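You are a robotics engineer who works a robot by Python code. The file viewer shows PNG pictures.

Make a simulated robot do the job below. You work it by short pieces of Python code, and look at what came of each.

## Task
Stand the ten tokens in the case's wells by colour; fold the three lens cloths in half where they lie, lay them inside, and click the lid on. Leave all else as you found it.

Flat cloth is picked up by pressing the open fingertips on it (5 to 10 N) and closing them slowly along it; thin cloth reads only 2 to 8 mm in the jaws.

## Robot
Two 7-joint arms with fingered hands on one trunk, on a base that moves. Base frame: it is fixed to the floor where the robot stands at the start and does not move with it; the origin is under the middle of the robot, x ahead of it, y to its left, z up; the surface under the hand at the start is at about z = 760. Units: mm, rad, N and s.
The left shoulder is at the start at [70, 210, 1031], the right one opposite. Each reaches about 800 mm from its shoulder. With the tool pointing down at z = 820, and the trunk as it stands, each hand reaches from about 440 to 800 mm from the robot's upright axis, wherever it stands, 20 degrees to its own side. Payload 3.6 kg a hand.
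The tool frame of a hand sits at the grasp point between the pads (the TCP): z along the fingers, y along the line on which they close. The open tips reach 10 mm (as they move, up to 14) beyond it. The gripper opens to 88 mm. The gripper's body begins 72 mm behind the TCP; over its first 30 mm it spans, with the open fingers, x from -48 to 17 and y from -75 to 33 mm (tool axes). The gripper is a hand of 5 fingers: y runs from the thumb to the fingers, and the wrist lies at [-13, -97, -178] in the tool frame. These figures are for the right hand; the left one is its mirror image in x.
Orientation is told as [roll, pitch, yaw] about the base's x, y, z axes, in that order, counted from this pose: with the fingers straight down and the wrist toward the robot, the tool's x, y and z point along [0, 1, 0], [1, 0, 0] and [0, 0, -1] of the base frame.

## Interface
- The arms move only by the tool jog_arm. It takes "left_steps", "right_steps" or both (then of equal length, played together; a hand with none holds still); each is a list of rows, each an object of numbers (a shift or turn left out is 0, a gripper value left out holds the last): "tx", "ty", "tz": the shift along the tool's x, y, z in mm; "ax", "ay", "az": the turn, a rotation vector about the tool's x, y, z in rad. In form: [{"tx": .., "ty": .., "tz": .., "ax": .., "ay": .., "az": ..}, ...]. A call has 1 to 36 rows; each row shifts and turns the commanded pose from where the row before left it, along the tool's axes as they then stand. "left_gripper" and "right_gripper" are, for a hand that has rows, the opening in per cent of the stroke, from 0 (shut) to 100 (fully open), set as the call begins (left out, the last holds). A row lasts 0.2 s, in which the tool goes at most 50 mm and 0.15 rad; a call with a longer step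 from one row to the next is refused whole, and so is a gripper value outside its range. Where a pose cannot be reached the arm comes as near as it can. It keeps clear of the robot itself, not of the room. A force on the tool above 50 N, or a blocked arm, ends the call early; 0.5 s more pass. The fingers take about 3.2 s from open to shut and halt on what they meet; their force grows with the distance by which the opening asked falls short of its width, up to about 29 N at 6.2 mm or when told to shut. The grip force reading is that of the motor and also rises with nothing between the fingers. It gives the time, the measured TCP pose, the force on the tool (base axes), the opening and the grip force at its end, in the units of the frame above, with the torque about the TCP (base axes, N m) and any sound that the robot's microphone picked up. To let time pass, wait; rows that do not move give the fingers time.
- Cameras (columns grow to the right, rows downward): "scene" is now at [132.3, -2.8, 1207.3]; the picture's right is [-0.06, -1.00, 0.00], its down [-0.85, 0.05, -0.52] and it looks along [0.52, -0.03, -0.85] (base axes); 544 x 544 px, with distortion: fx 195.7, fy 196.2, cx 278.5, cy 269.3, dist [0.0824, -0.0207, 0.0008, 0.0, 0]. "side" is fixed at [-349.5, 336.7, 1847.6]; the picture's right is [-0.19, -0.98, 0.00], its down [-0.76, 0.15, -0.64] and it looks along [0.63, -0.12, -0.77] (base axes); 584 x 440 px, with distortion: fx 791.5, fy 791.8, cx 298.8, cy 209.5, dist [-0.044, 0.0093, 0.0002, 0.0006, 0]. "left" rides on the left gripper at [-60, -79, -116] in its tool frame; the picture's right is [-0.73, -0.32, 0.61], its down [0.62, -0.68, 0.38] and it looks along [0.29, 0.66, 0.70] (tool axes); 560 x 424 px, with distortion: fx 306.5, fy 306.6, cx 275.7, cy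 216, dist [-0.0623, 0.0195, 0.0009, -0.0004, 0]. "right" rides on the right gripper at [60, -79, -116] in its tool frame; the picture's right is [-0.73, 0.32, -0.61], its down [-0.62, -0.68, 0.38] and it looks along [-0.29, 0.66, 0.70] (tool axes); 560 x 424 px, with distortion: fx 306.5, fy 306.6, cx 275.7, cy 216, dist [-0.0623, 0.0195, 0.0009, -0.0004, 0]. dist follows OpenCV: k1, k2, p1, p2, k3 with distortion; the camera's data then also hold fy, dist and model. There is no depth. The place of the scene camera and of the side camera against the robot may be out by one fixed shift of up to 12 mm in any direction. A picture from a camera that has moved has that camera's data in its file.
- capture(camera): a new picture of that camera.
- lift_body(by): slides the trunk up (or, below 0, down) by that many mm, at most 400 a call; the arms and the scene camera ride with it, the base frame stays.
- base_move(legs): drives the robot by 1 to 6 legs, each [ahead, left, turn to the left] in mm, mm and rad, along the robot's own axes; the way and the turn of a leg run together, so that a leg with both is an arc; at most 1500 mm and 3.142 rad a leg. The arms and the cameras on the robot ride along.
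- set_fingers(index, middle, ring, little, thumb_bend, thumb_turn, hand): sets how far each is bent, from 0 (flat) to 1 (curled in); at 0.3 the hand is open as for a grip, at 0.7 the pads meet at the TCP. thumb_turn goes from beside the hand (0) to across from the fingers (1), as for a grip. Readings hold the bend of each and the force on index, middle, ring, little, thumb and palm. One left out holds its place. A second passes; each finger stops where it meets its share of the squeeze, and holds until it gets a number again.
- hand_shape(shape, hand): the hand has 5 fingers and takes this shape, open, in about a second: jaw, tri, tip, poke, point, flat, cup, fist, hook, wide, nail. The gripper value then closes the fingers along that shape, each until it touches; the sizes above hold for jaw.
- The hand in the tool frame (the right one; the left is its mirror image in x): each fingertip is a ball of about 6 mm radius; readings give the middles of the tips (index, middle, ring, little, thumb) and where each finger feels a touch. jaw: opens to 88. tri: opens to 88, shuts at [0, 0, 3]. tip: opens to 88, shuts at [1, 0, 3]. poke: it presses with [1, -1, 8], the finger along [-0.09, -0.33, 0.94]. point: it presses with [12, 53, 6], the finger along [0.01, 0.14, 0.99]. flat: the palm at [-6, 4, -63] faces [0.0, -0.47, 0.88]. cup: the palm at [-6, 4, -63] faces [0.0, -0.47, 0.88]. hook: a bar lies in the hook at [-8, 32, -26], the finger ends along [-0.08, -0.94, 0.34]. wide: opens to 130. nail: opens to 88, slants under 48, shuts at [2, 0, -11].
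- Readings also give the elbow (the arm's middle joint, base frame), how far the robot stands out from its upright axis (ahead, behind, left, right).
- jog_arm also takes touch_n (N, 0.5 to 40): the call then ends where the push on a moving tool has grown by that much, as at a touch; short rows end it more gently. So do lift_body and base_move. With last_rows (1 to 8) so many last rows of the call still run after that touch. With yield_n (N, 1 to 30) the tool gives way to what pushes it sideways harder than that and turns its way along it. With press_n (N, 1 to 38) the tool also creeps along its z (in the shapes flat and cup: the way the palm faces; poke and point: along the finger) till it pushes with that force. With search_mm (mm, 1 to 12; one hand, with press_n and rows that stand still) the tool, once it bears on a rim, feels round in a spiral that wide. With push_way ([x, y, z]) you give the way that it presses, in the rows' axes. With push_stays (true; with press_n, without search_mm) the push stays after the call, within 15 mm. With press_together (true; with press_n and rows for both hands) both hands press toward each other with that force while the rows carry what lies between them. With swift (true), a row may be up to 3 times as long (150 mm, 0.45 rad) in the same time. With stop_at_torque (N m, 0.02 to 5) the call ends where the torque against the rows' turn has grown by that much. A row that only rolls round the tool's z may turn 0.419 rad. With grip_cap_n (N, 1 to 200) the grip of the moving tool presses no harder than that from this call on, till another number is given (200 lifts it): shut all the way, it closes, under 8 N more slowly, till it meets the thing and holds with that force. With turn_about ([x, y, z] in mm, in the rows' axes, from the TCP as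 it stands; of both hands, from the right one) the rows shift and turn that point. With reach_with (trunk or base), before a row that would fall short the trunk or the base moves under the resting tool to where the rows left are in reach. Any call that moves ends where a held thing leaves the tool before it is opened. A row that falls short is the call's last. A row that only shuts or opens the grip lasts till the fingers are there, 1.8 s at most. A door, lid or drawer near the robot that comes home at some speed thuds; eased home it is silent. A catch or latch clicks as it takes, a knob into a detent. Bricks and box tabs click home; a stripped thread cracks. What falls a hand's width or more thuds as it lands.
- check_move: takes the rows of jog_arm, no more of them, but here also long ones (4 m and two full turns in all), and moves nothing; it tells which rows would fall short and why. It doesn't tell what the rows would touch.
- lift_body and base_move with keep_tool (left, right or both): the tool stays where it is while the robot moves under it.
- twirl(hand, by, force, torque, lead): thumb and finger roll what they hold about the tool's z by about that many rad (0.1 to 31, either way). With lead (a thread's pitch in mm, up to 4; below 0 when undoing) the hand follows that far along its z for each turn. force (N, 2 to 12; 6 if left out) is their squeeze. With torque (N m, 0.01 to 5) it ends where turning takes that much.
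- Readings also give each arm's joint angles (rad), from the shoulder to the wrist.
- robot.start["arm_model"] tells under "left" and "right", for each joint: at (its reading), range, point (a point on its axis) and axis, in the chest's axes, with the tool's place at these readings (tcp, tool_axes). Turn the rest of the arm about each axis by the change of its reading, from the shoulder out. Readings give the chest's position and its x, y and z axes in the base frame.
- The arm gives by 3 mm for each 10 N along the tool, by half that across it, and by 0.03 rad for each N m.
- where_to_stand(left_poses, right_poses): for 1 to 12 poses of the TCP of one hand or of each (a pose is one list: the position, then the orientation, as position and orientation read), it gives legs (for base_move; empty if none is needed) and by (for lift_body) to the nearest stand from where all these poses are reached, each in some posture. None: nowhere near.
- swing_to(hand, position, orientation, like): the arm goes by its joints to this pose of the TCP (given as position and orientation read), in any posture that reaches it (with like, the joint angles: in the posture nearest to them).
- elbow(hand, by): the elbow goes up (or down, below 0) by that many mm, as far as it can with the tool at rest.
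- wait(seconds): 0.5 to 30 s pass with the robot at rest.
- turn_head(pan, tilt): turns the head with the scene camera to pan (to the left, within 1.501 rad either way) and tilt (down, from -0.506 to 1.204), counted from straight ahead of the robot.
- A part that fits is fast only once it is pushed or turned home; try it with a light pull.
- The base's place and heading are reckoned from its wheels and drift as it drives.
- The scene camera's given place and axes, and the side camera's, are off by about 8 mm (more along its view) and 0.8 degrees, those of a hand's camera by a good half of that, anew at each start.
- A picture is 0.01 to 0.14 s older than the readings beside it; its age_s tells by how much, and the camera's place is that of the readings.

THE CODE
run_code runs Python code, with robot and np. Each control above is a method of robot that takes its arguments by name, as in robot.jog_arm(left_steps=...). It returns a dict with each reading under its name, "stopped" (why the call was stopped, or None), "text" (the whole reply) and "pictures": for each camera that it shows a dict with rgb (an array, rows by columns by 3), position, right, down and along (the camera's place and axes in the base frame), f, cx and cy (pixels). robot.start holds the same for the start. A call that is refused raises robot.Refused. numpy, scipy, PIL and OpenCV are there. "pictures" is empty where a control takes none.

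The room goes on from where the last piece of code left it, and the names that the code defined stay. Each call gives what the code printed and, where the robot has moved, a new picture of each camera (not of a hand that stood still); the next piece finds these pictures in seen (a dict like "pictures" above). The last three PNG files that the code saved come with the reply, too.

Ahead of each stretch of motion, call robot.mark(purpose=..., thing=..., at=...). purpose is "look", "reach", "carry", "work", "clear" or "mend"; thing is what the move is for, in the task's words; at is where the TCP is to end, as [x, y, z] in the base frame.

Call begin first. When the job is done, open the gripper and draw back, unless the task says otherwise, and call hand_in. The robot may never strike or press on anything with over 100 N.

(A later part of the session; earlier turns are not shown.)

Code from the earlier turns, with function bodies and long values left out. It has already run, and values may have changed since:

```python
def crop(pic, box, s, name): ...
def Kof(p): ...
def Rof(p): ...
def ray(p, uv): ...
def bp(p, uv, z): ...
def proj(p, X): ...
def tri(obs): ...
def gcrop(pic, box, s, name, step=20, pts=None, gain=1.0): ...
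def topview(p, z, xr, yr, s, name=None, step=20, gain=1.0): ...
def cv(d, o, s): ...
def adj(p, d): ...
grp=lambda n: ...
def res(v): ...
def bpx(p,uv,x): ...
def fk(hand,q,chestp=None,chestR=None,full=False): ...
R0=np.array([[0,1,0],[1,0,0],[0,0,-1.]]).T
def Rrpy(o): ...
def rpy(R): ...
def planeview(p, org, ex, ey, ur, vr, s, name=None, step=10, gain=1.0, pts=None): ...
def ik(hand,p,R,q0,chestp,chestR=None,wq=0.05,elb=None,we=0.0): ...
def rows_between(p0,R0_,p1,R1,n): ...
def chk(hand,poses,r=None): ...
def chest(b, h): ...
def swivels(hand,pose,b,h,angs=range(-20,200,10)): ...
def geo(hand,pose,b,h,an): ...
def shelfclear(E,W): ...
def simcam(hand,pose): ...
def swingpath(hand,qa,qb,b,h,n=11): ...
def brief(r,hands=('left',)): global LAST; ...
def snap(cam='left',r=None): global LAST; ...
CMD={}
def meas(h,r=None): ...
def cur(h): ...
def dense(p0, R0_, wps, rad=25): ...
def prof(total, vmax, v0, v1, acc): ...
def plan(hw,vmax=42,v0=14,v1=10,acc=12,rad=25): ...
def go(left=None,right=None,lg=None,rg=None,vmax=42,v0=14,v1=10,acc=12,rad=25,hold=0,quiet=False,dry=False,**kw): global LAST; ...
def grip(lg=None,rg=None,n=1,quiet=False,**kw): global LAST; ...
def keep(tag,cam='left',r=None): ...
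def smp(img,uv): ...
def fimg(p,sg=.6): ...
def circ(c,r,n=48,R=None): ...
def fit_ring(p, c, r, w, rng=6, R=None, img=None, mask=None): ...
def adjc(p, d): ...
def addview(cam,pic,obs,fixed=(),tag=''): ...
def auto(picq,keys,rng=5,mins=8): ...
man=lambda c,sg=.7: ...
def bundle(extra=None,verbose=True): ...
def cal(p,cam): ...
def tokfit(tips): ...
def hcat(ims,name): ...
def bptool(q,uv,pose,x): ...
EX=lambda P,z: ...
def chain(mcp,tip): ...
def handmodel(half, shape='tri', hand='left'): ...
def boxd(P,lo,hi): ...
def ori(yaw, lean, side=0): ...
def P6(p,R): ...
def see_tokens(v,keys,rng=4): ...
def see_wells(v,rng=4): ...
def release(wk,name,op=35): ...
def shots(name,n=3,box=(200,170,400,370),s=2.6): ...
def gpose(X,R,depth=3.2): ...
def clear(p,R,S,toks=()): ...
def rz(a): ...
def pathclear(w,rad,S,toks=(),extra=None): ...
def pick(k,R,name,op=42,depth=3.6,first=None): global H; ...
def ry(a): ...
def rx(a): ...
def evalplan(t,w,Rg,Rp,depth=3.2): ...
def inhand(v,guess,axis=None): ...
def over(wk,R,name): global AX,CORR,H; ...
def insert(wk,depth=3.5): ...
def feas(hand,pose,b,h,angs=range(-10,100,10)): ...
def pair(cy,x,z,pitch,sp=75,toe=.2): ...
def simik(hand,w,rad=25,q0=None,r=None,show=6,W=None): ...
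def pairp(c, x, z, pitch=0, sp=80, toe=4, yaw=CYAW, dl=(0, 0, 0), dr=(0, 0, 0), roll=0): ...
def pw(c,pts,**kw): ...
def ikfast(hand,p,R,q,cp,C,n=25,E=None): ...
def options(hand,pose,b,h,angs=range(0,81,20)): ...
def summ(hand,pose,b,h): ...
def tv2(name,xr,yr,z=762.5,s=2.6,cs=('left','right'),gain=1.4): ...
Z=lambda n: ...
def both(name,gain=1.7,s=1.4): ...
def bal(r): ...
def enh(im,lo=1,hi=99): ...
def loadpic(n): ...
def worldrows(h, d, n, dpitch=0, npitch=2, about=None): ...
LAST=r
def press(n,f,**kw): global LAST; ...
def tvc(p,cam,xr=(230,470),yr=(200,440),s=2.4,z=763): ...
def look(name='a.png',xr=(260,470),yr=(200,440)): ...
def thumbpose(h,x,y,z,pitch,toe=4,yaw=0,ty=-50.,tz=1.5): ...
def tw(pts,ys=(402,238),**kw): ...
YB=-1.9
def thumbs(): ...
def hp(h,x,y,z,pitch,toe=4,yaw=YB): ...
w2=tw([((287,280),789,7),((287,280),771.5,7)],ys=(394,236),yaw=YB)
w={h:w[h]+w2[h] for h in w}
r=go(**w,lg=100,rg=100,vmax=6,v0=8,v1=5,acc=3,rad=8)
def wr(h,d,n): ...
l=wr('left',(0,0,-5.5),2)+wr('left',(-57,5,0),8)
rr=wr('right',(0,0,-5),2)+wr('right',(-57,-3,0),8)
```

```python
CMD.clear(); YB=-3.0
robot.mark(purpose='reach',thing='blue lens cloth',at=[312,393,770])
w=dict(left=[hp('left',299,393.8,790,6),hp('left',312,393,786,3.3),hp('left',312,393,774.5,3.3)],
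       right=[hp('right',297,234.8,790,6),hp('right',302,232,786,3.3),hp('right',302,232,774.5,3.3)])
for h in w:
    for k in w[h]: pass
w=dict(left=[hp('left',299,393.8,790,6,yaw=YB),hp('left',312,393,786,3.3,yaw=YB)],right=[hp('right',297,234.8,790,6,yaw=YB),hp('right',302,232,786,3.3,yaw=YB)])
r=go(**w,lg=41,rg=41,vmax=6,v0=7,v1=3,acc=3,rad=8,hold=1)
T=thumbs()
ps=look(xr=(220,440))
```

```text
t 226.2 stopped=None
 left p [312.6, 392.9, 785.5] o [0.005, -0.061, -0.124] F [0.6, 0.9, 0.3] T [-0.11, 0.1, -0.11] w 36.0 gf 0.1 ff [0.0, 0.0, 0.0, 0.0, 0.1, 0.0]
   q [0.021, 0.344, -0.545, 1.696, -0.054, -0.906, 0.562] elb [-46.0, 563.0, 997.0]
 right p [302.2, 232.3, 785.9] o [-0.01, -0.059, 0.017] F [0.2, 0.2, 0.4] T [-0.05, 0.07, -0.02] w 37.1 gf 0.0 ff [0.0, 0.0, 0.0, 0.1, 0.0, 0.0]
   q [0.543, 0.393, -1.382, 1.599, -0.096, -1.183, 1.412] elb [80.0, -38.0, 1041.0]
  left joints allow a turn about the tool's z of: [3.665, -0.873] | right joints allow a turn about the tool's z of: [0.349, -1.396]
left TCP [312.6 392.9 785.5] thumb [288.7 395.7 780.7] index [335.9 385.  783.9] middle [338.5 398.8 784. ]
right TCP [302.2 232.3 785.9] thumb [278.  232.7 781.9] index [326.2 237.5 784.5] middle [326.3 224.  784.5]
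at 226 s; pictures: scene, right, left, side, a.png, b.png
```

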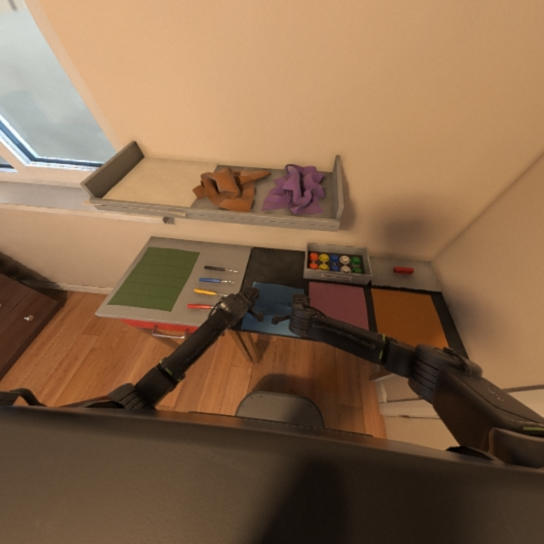

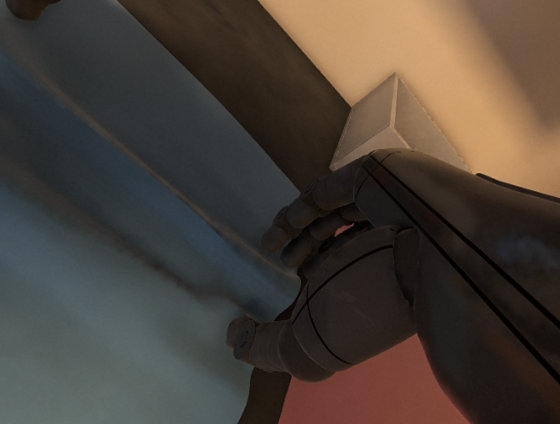

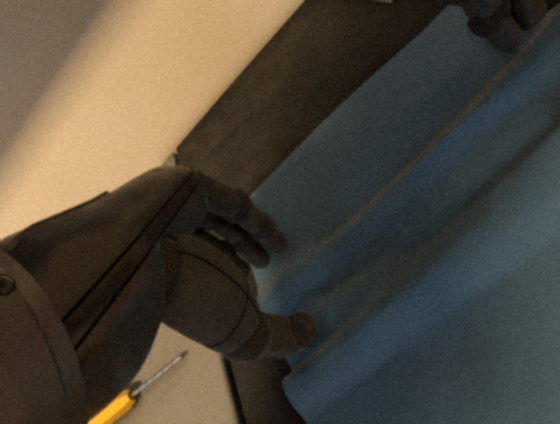

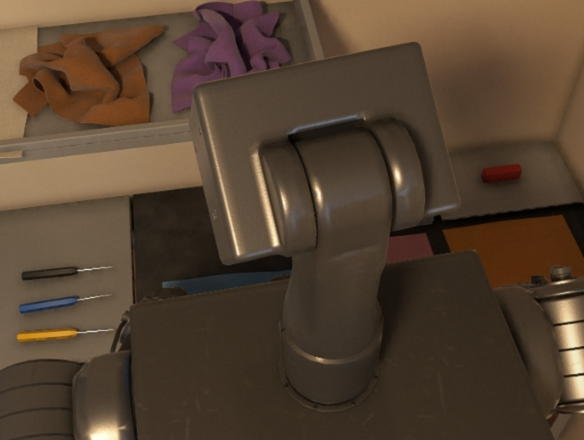

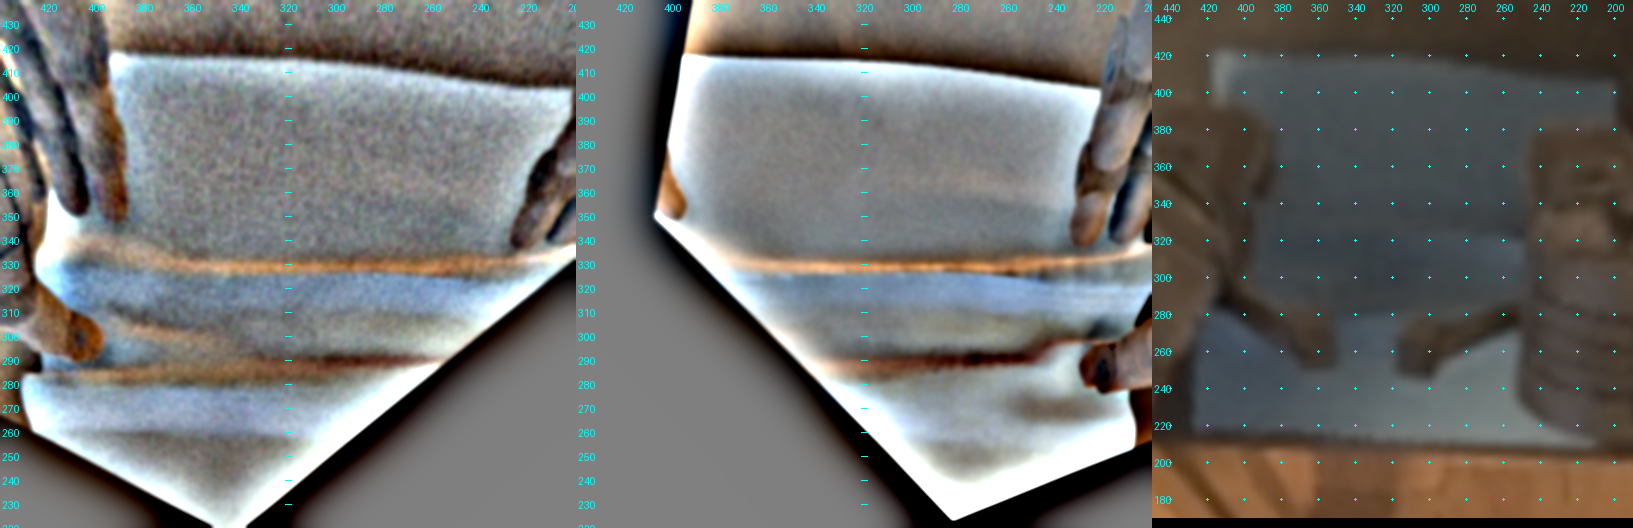

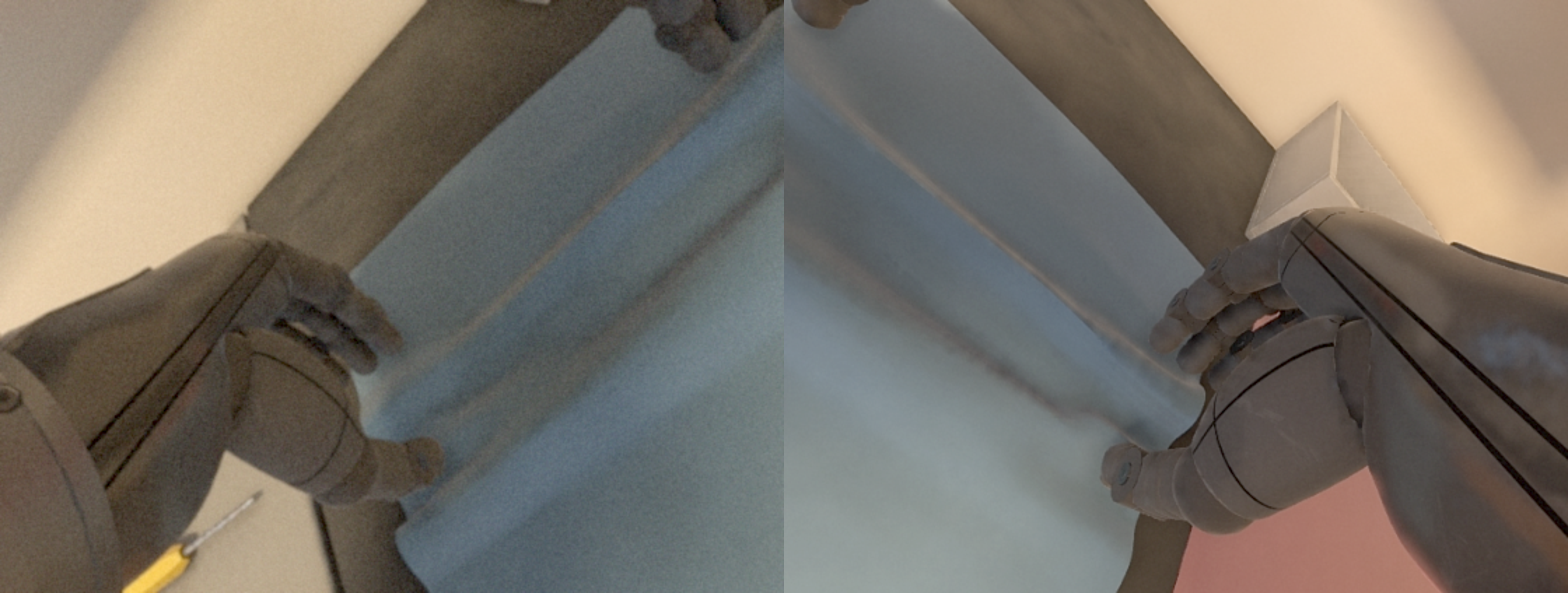

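```python
B0={h:(np.array(LAST[h+'_contact_force']),np.array(LAST[h+'_wrist_torque'])) for h in ('left','right')}
w=dict(left=[hp('left',312,393,771,1.9,yaw=YB)],right=[hp('right',302,232,771,2.3,yaw=YB)])
r=go(**w,vmax=7,v0=6,v1=3,acc=3,quiet=True)
o=press(4,6)
T=thumbs()
ps=look(xr=(220,440))
```

```text
left z 770.8 pitch -0.042 F [-0.5 -0.7  5.9] T [0.04 0.09 0.03] w 37.1 gf 0.0 tips [ 24.    3.   24.8   3.1  24.5   0.4 -24.6   2.1] [0.0, 0.0, 0.1, 0.0, 0.6, 0.1]
right z 771.6 pitch -0.045 F [ 0.5 -0.1  6.7] T [0.   0.25 0.04] w 36.0 gf 0.0 tips [ 24.    2.8  23.8   2.9  24.7   0.3 -25.7   3.1] [0.0, 0.0, 0.0, 0.0, 0.7, 0.0]
left TCP [313.3 392.9 770.8] thumb [289.  396.1 767.7] index [336.6 385.  768.8] middle [339.1 398.8 768.7]
right TCP [301.8 232.8 771.6] thumb [276.3 232.3 767.3] index [325.8 238.  769.9] middle [325.9 224.5 769.8]
at 229 s; pictures: scene, right, left, side, a.png, b.png
```

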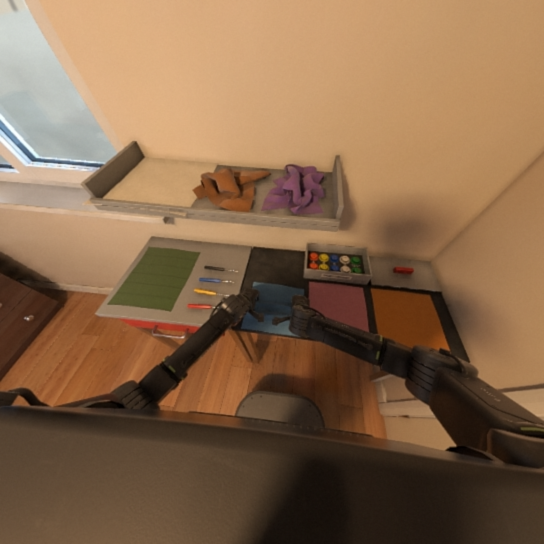

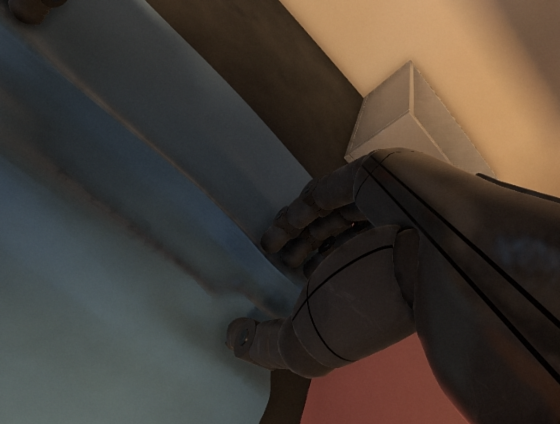

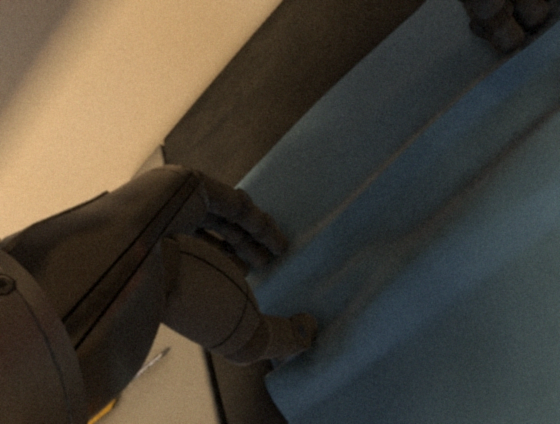

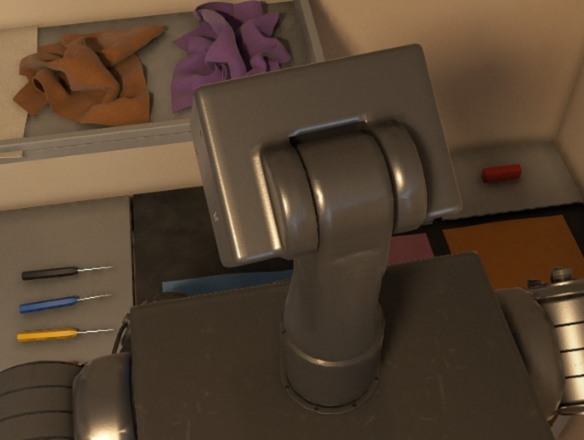

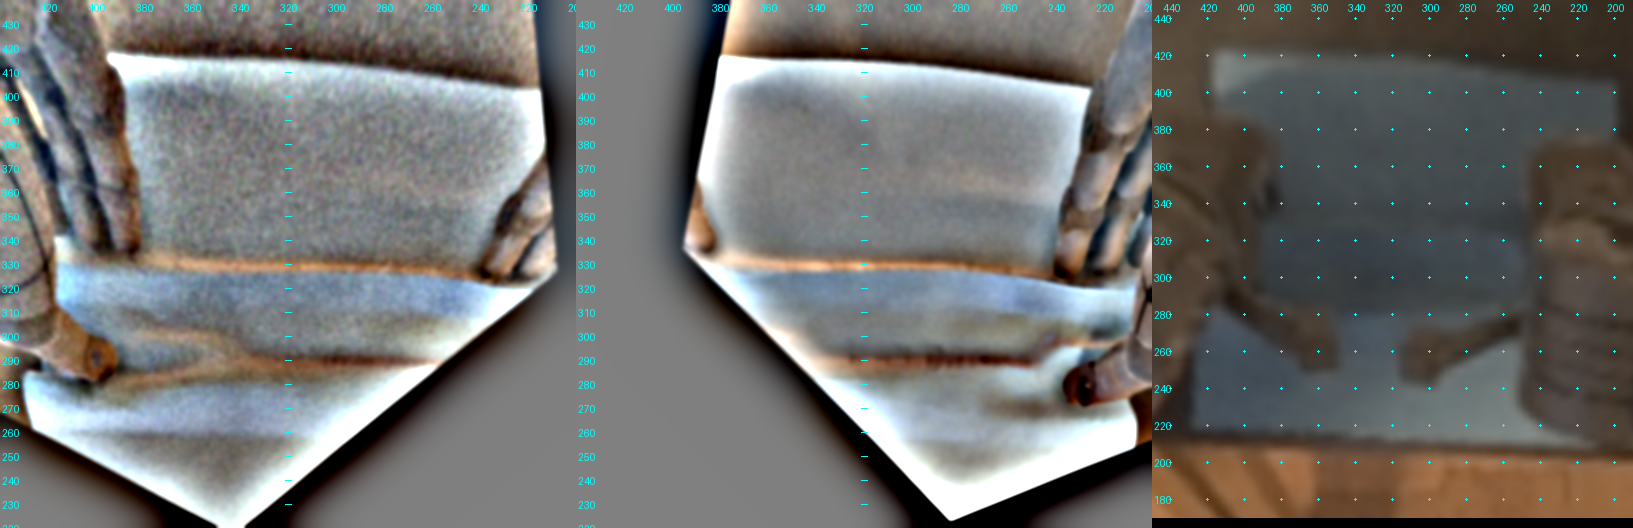

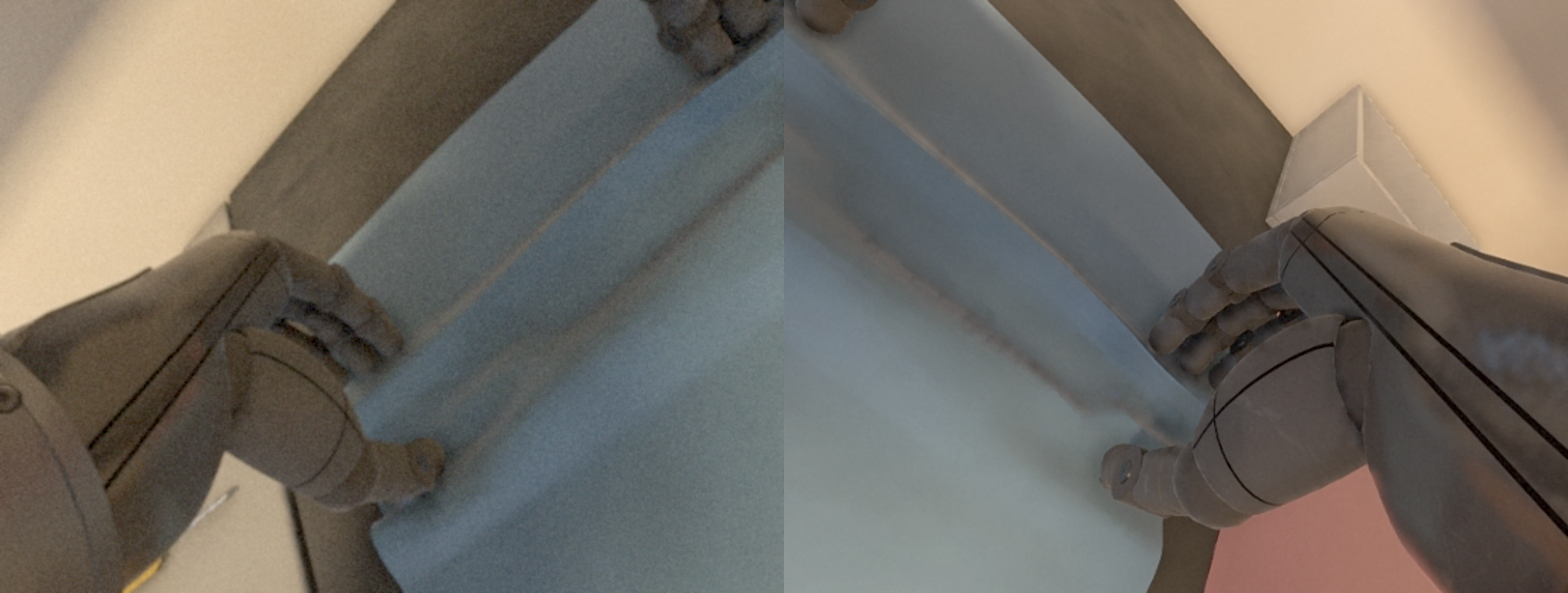

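```python
robot.mark(purpose='work',thing='blue lens cloth',at=[315,393,770])
rows=[dict(ty=0.5,tz=0.3,ax=0.002)]*5+Z(4)
o=press(4,6,l=rows,r=[dict(ty=0.5,tz=0.35,ax=0.003)]*5+Z(4),left_gripper=0.,right_gripper=0.,grip_cap_n=16)
T=thumbs()
ps=look(xr=(220,440))
```

```text
left z 769.9 pitch -0.031 F [ 0.4 -0.1  1. ] T [0.01 0.   0.  ] w 0.0 gf 16.1 tips [-2.   2.7 -3.5  1.8 -1.9  0.5 -6.2  0.8] [0.0, 0.1, 0.1, 0.0, 0.0, 0.0]
right z 769.8 pitch -0.03 F [-0.7 -0.3  3.8] T [0.03 0.05 0.05] w 0.0 gf 16.1 tips [ -3.6   1.7  -4.    2.6  -1.8   0.3 -10.5   1. ] [0.0, 0.0, 0.0, 0.1, 0.0, 0.0]
left TCP [314.8 393.  769.9] thumb [308.7 394.3 768.9] index [312.3 388.2 767.1] middle [312.3 401.1 768. ]
right TCP [304.2 232.9 769.8] thumb [293.8 231.8 768.5] index [300.5 238.  768. ] middle [300.5 222.7 767.1]
at 231 s; pictures: scene, right, left, side, a.png, b.png
```

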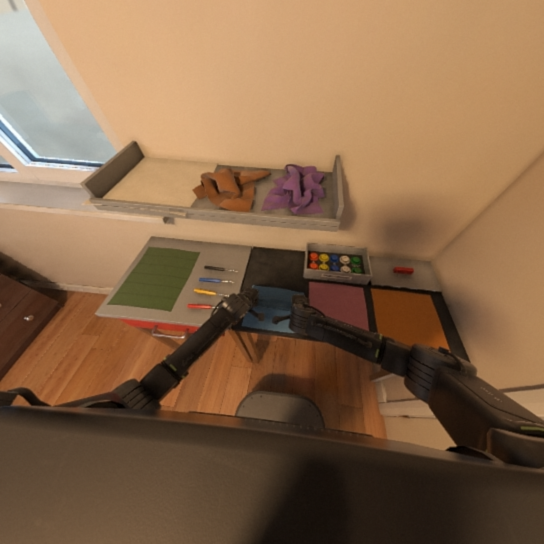

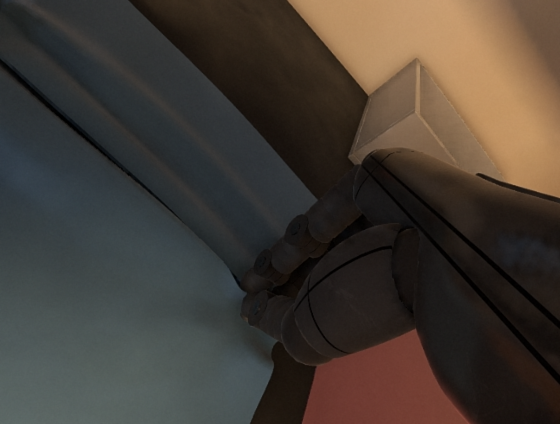

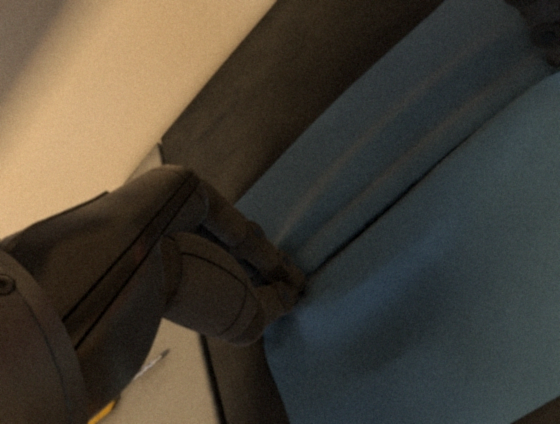

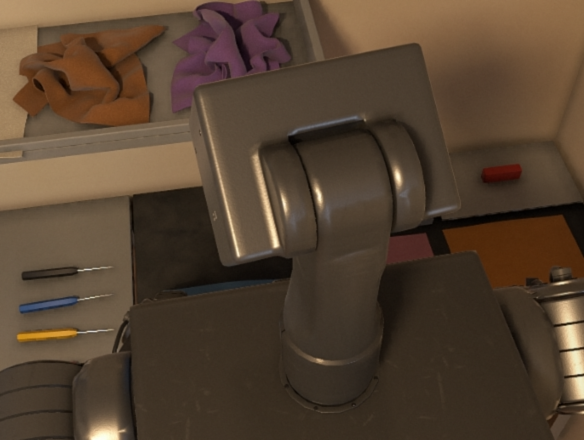

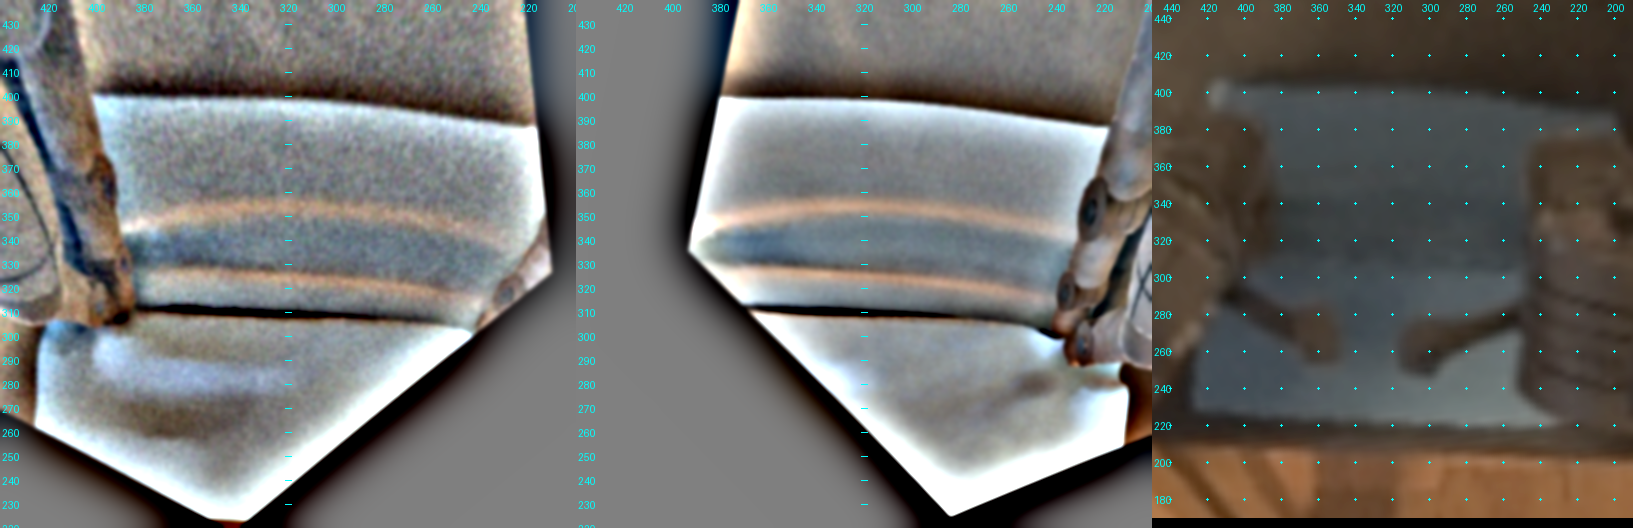

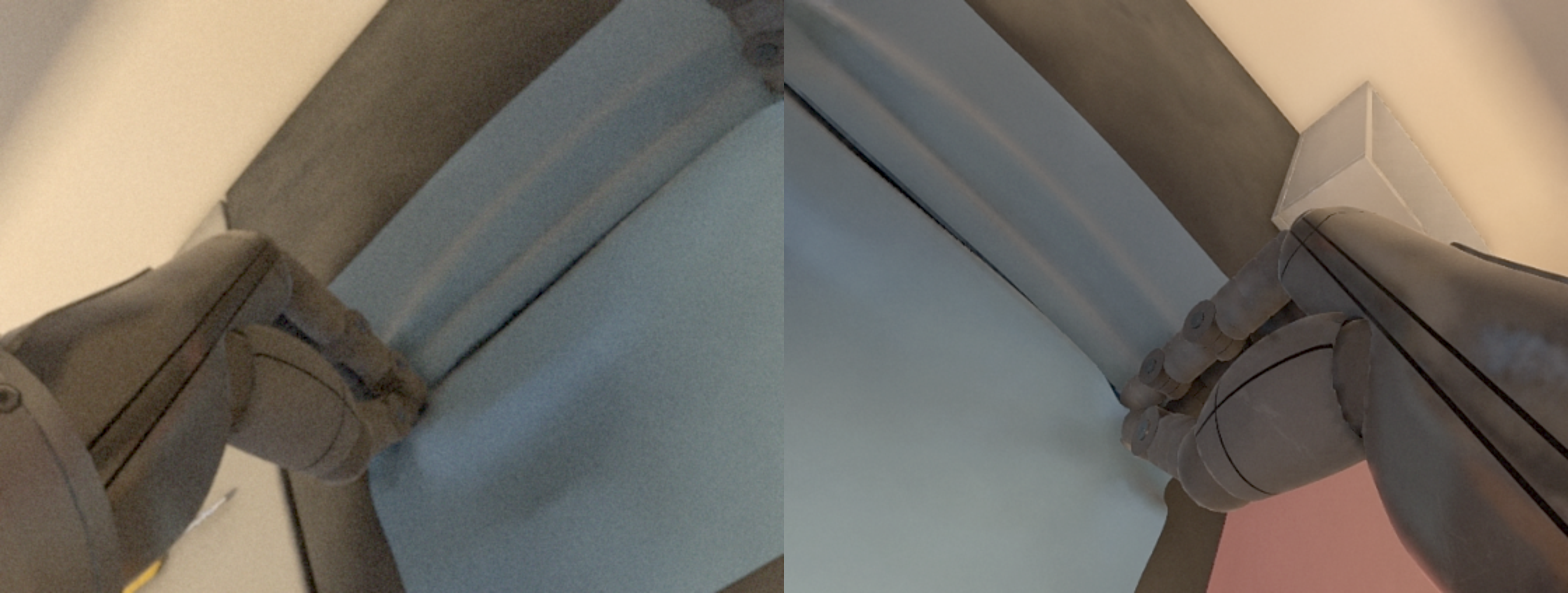

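```python
CMD.clear()
def fingpose(h,x,y,z,pitch,toe=4,yaw=YB,ty=49.5,tz=3.3):
    R=rz(yaw)@ry(pitch)@rz(-toe if h=='left' else toe)@R0
    return P6(np.array([x,y,z])-R@np.array([0,ty,tz]),R)
robot.mark(purpose='mend',thing='blue lens cloth',at=[318,393,777])
w=dict(left=[hp('left',315,393,792,0,yaw=YB),fingpose('left',368,386,783,-7),fingpose('left',368,386,771,-7)],
       right=[hp('right',304,233,792,0,yaw=YB),fingpose('right',357,232,783,-7),fingpose('right',357,232,771,-7)])
go(**w,dry=True)
r=go(**w,lg=100,rg=100,vmax=6,v0=6,v1=4,acc=3,rad=8)
B0={h:(np.array(r[h+'_contact_force']),np.array(r[h+'_wrist_torque'])) for h in ('left','right')}
T=thumbs()
ps=look(xr=(220,440))
```

```text
4 rows every row is in reach
left fingertips at the last pose, as now bent (base frame): [[318.0, 387.0, 778.0], [318.0, 400.0, 778.0], [322.0, 415.0, 779.0], [327.0, 427.0, 789.0], [315.0, 394.0, 780.0]]
right fingertips at the last pose, as now bent (base frame): [[305.0, 235.0, 778.0], [305.0, 220.0, 777.0], [307.0, 207.0, 778.0], [311.0, 194.0, 788.0], [298.0, 230.0, 779.0]]
t 234.0 stopped=None
 left p [320.0, 392.4, 780.1] o [-0.009, 0.127, -0.122] F [0.6, 1.0, -0.2] T [-0.15, 0.07, -0.05] w 85.7 gf 0.0 ff [0.0, 0.0, 0.1, 0.0, 0.0, 0.1]
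   q [0.147, 0.318, -0.555, 1.599, 0.126, -1.082, 0.471] elb [-9.0, 555.0, 1001.0]
 right p [308.4, 230.3, 778.6] o [0.009, 0.124, 0.014] F [-0.3, -0.4, 0.9] T [0.0, 0.03, 0.05] w 86.0 gf 0.1 ff [0.1, 0.0, 0.0, 0.1, 0.0, 0.1]
   q [0.586, 0.365, -1.318, 1.513, 0.168, -1.166, 1.262] elb [93.0, -30.0, 1047.0]
  left joints allow a turn about the tool's z of: [1.92, -0.873] | right joints allow a turn about the tool's z of: [0.349, -1.047]
left TCP [320.  392.4 780.1] thumb [270.8 398.3 785. ] index [367.4 381.6 772.2] middle [370.  395.6 770.5]
right TCP [308.4 230.3 778.6] thumb [257.4 230.  784.2] index [357.3 236.5 771.2] middle [357.7 222.2 770.2]
at 234 s; pictures: scene, right, left, side, a.png, b.png
```

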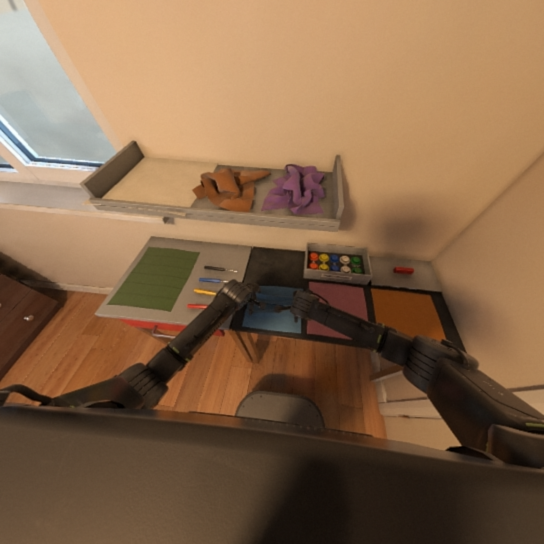

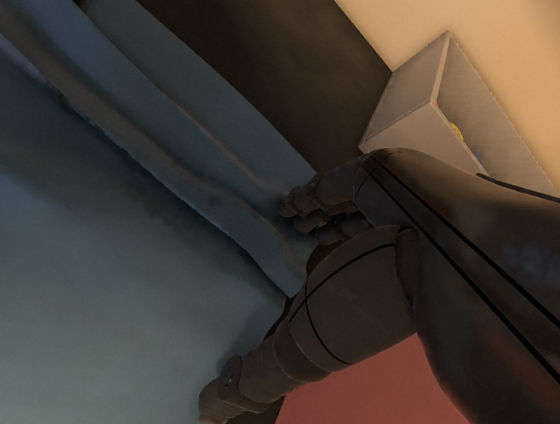

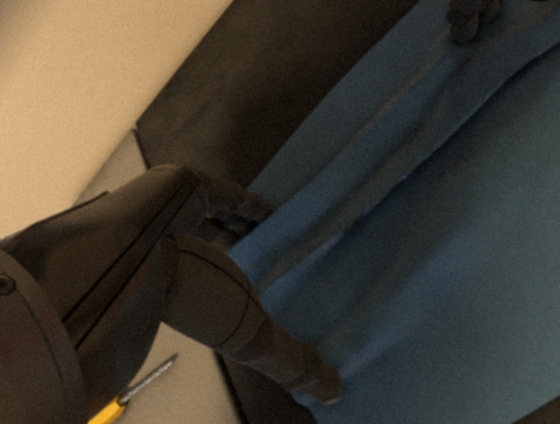

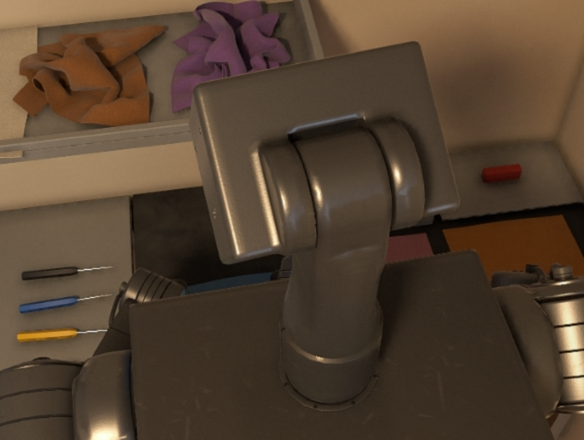

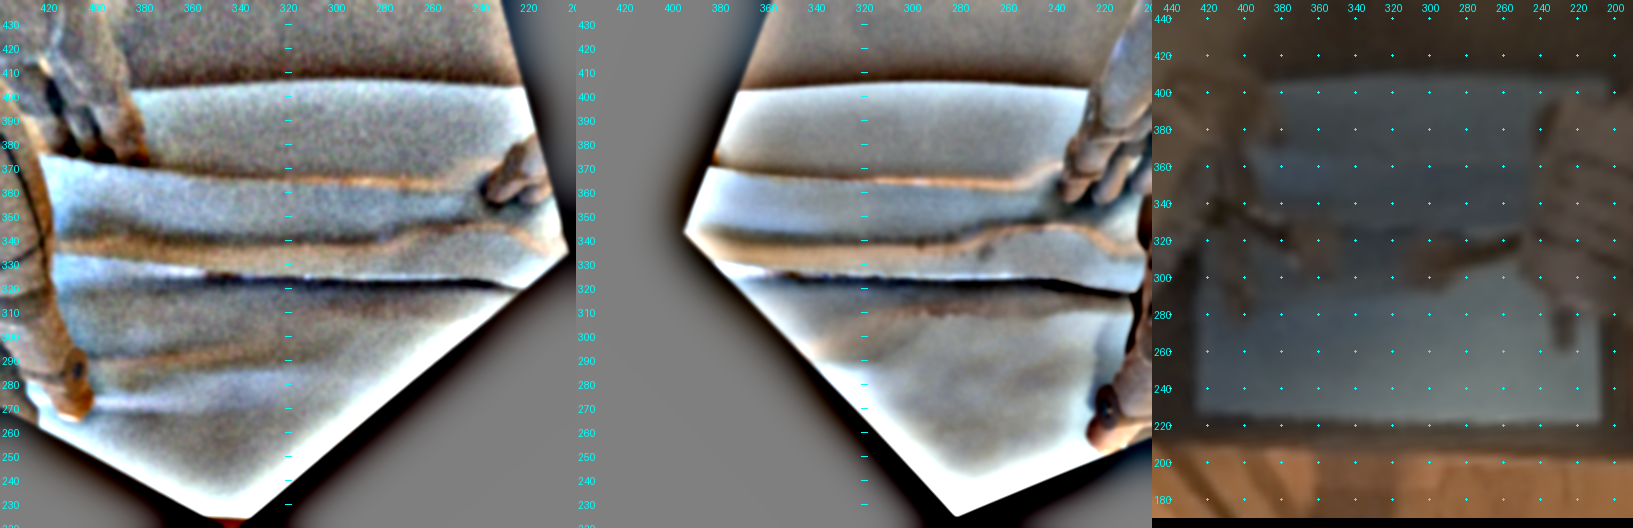

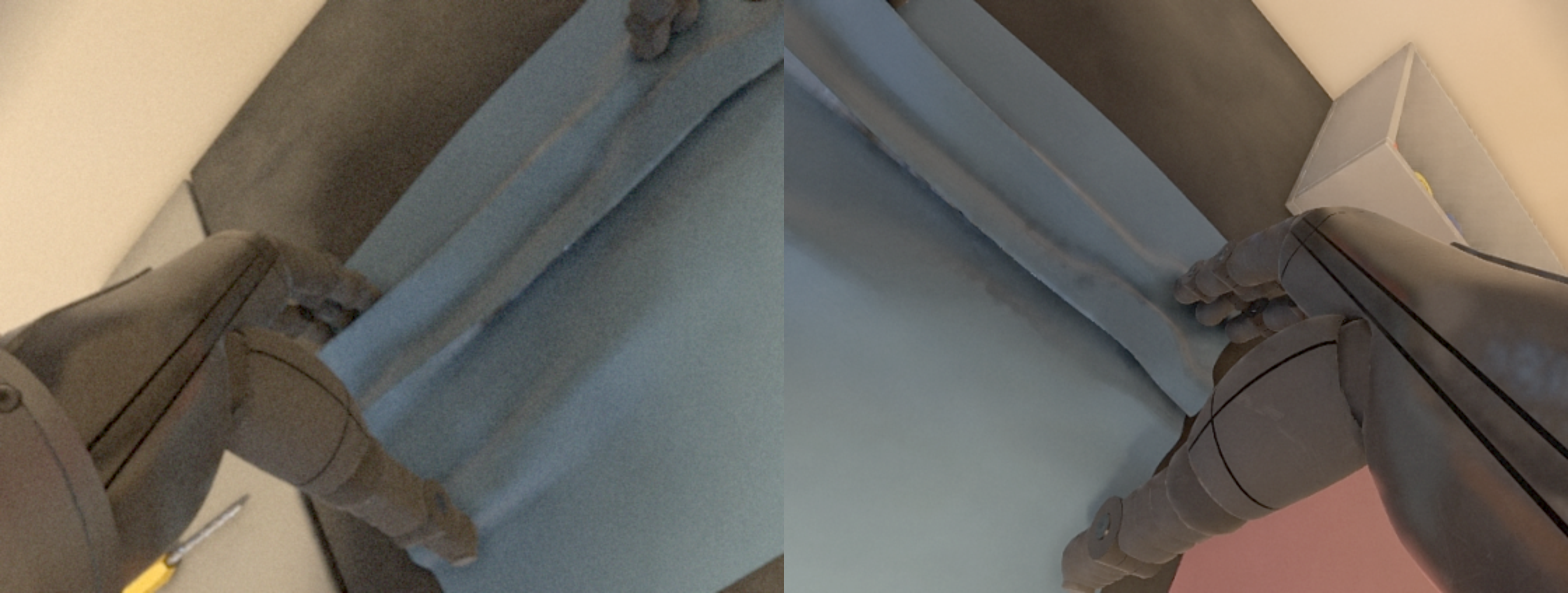

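```python
l=wr('left',(2,0,-5.0),2)+wr('left',(58,7,0),9)
rr=wr('right',(4,0,-4.6),2)+wr('right',(56,4,0),9)
o=press(3,5,l=l,r=rr)
T=thumbs()
ps=look(xr=(260,480))
```

```text
left z 775.7 pitch 0.115 F [-3.1 -1.   6.3] T [ 0.07 -0.3  -0.03] w 85.7 gf 0.0 tips [ 49.    1.8  53.2   3.   51.6   0.2 -49.8   1.4] [0.0, 0.1, 0.0, 0.0, 0.0, 0.1]
right z 775.8 pitch 0.11 F [-3.5 -0.3  7.3] T [-0.09 -0.48 -0.08] w 86.4 gf 0.1 tips [ 49.5   1.3  51.4   2.6  49.8  -0.3 -51.3   0.8] [0.0, 0.0, 0.1, 0.0, 0.1, 0.1]
left TCP [379.8 398.4 775.7] thumb [330.5 404.4 780. ] index [427.3 387.5 768.3] middle [433.  400.6 766.5]
right TCP [367.8 234.7 775.8] thumb [316.7 234.4 780.6] index [416.8 240.9 769.1] middle [418.7 226.5 767.5]
at 237 s; pictures: scene, right, left, side, a.png, b.png
```

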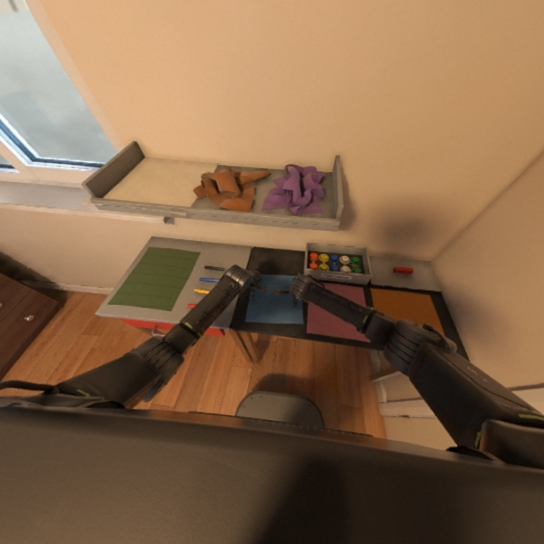

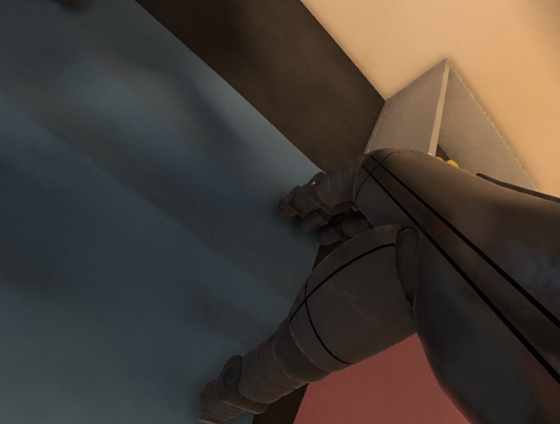

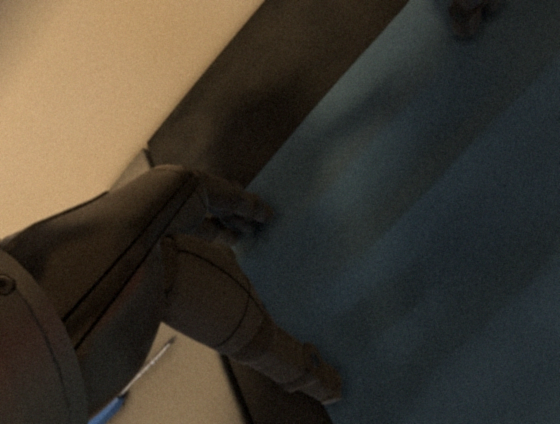

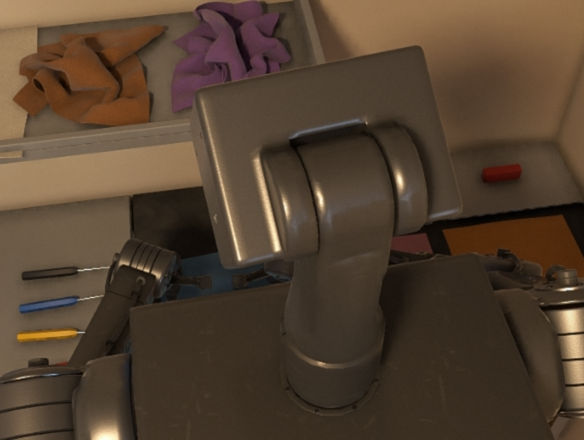

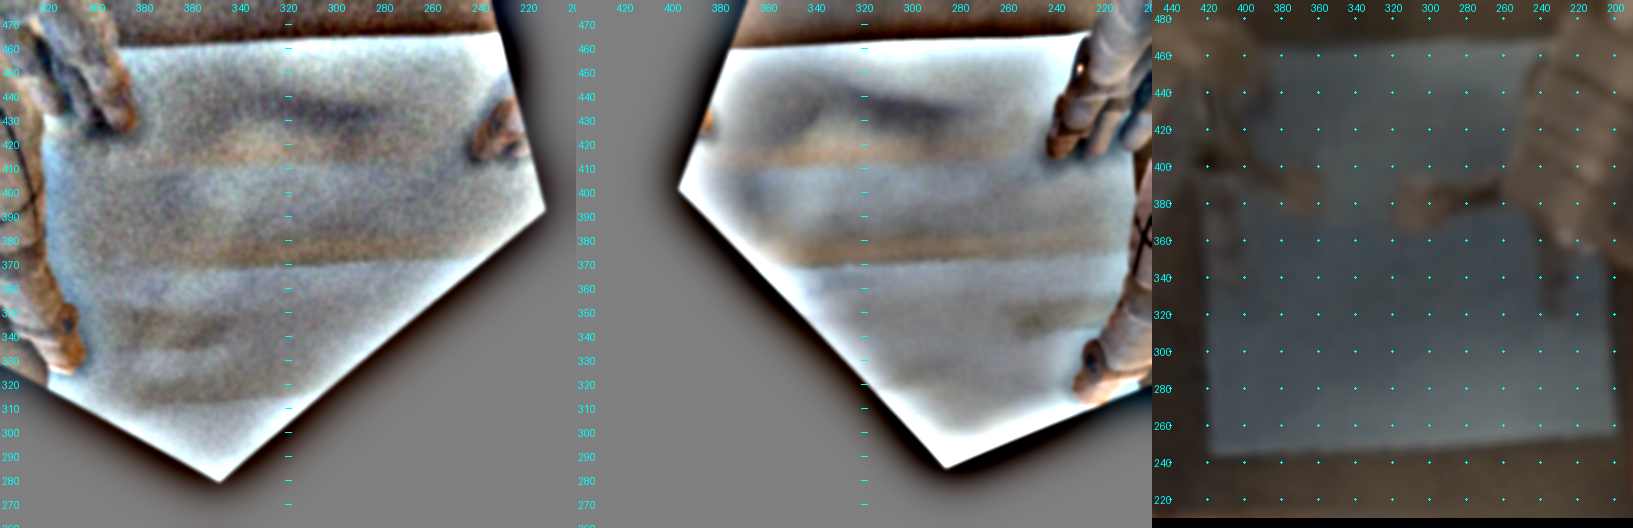

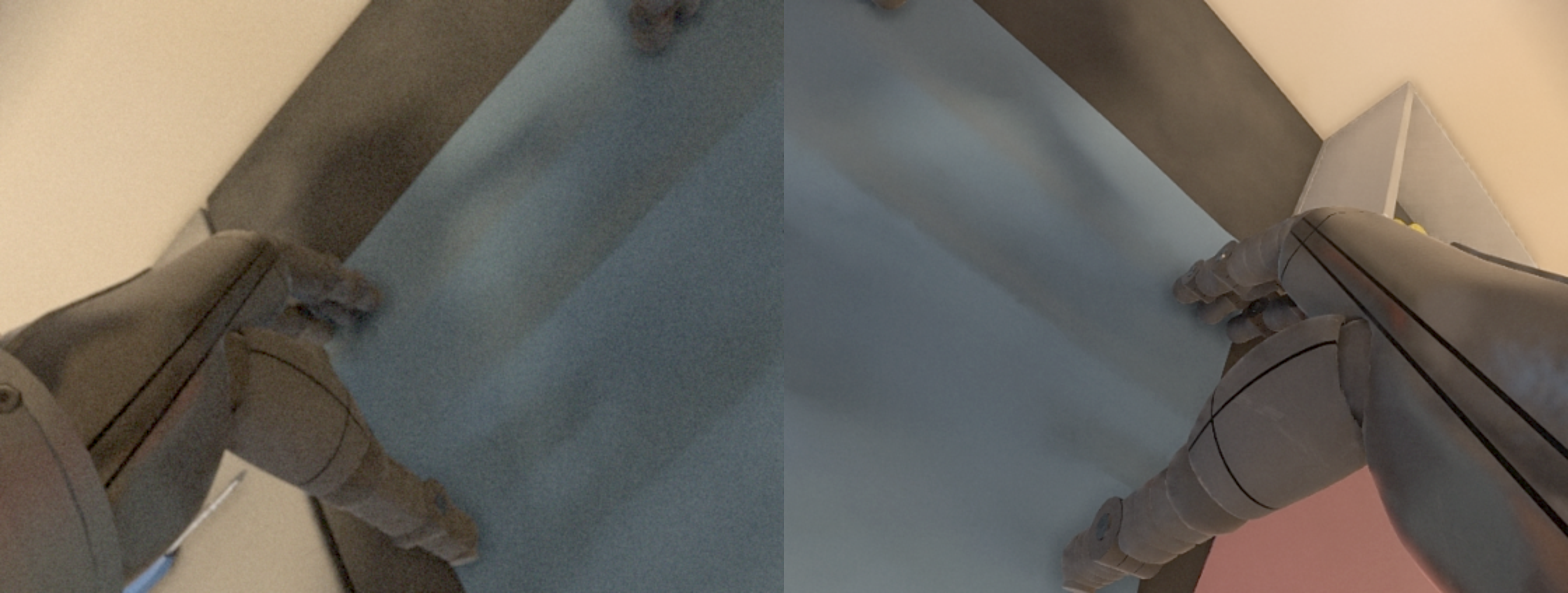

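```python
CMD.clear(); CB=np.array([356.,312.]); YB=2.8
robot.mark(purpose='reach',thing='blue lens cloth',at=[378,393,770])
w=dict(left=[hp('left',379,398,787,-4,yaw=0)],right=[hp('right',368,235,787,-4,yaw=0)])
w2=pw(CB,[(26,781,1.3)],yaw=YB); w={h:w[h]+w2[h] for h in w}
r=go(**w,vmax=14,v0=8,v1=5,acc=6,rad=6,grip_cap_n=20)
for h in ('left','right'):
    r=robot.set_fingers(hand=h,index=0.7,middle=0.7,ring=0.7,little=0.7); LAST=r
    print(h,r[h+'_bend'],r[h+'_fingertips'])
B0={h:(np.array(r[h+'_contact_force']),np.array(r[h+'_wrist_torque'])) for h in ('left','right')}
T=thumbs()
ps=look(xr=(260,480))
```

```text
t 238.5 stopped=None
 left p [378.2, 393.3, 777.5] o [0.002, -0.012, -0.017] F [0.8, 0.7, -0.1] T [-0.09, 0.08, -0.09] w 85.3 gf 0.1 ff [0.1, 0.0, 0.1, 0.1, 0.0, 0.1]
   q [0.223, 0.227, -0.522, 1.421, -0.035, -0.927, 0.569] elb [15.0, 529.0, 1001.0]
 right p [386.6, 233.3, 776.8] o [0.002, -0.01, 0.113] F [-0.6, 0.4, -0.3] T [-0.08, -0.07, -0.03] w 86.0 gf 0.1 ff [0.0, 0.0, 0.0, 0.1, 0.0, 0.1]
   q [0.663, 0.281, -1.295, 1.251, 0.127, -0.916, 1.145] elb [116.0, -5.0, 1056.0]
  left joints allow a turn about the tool's z of: [1.92, -0.873] | right joints allow a turn about the tool's z of: [0.873, -0.698]
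left [0.65, 0.56, 0.62, 0.62, 0.33, 0.97] [[-5.2, 10.4, 3.9], [9.9, 19.7, 5.3], [23.6, 12.5, 2.7], [38.7, 14.1, -8.2], [-0.1, -49.8, 1.4]]
right [0.64, 0.59, 0.66, 0.68, 0.33, 0.98] [[4.6, 10.6, 3.6], [-10.6, 16.1, 5.2], [-23.6, 9.8, 0.6], [-37.2, 9.5, -9.1], [0.1, -49.6, 0.5]]
left TCP [378.1 393.3 777.3] thumb [328.3 394.1 775.3] index [383.8 387.3 774.1] middle [384.1 402.3 774.9]
right TCP [386.5 233.4 776.6] thumb [337.2 227.9 775.5] index [396.6 239.2 773.1] middle [403.8 224.7 771.6]
at 241 s; pictures: scene, right, left, side, a.png, b.png
```

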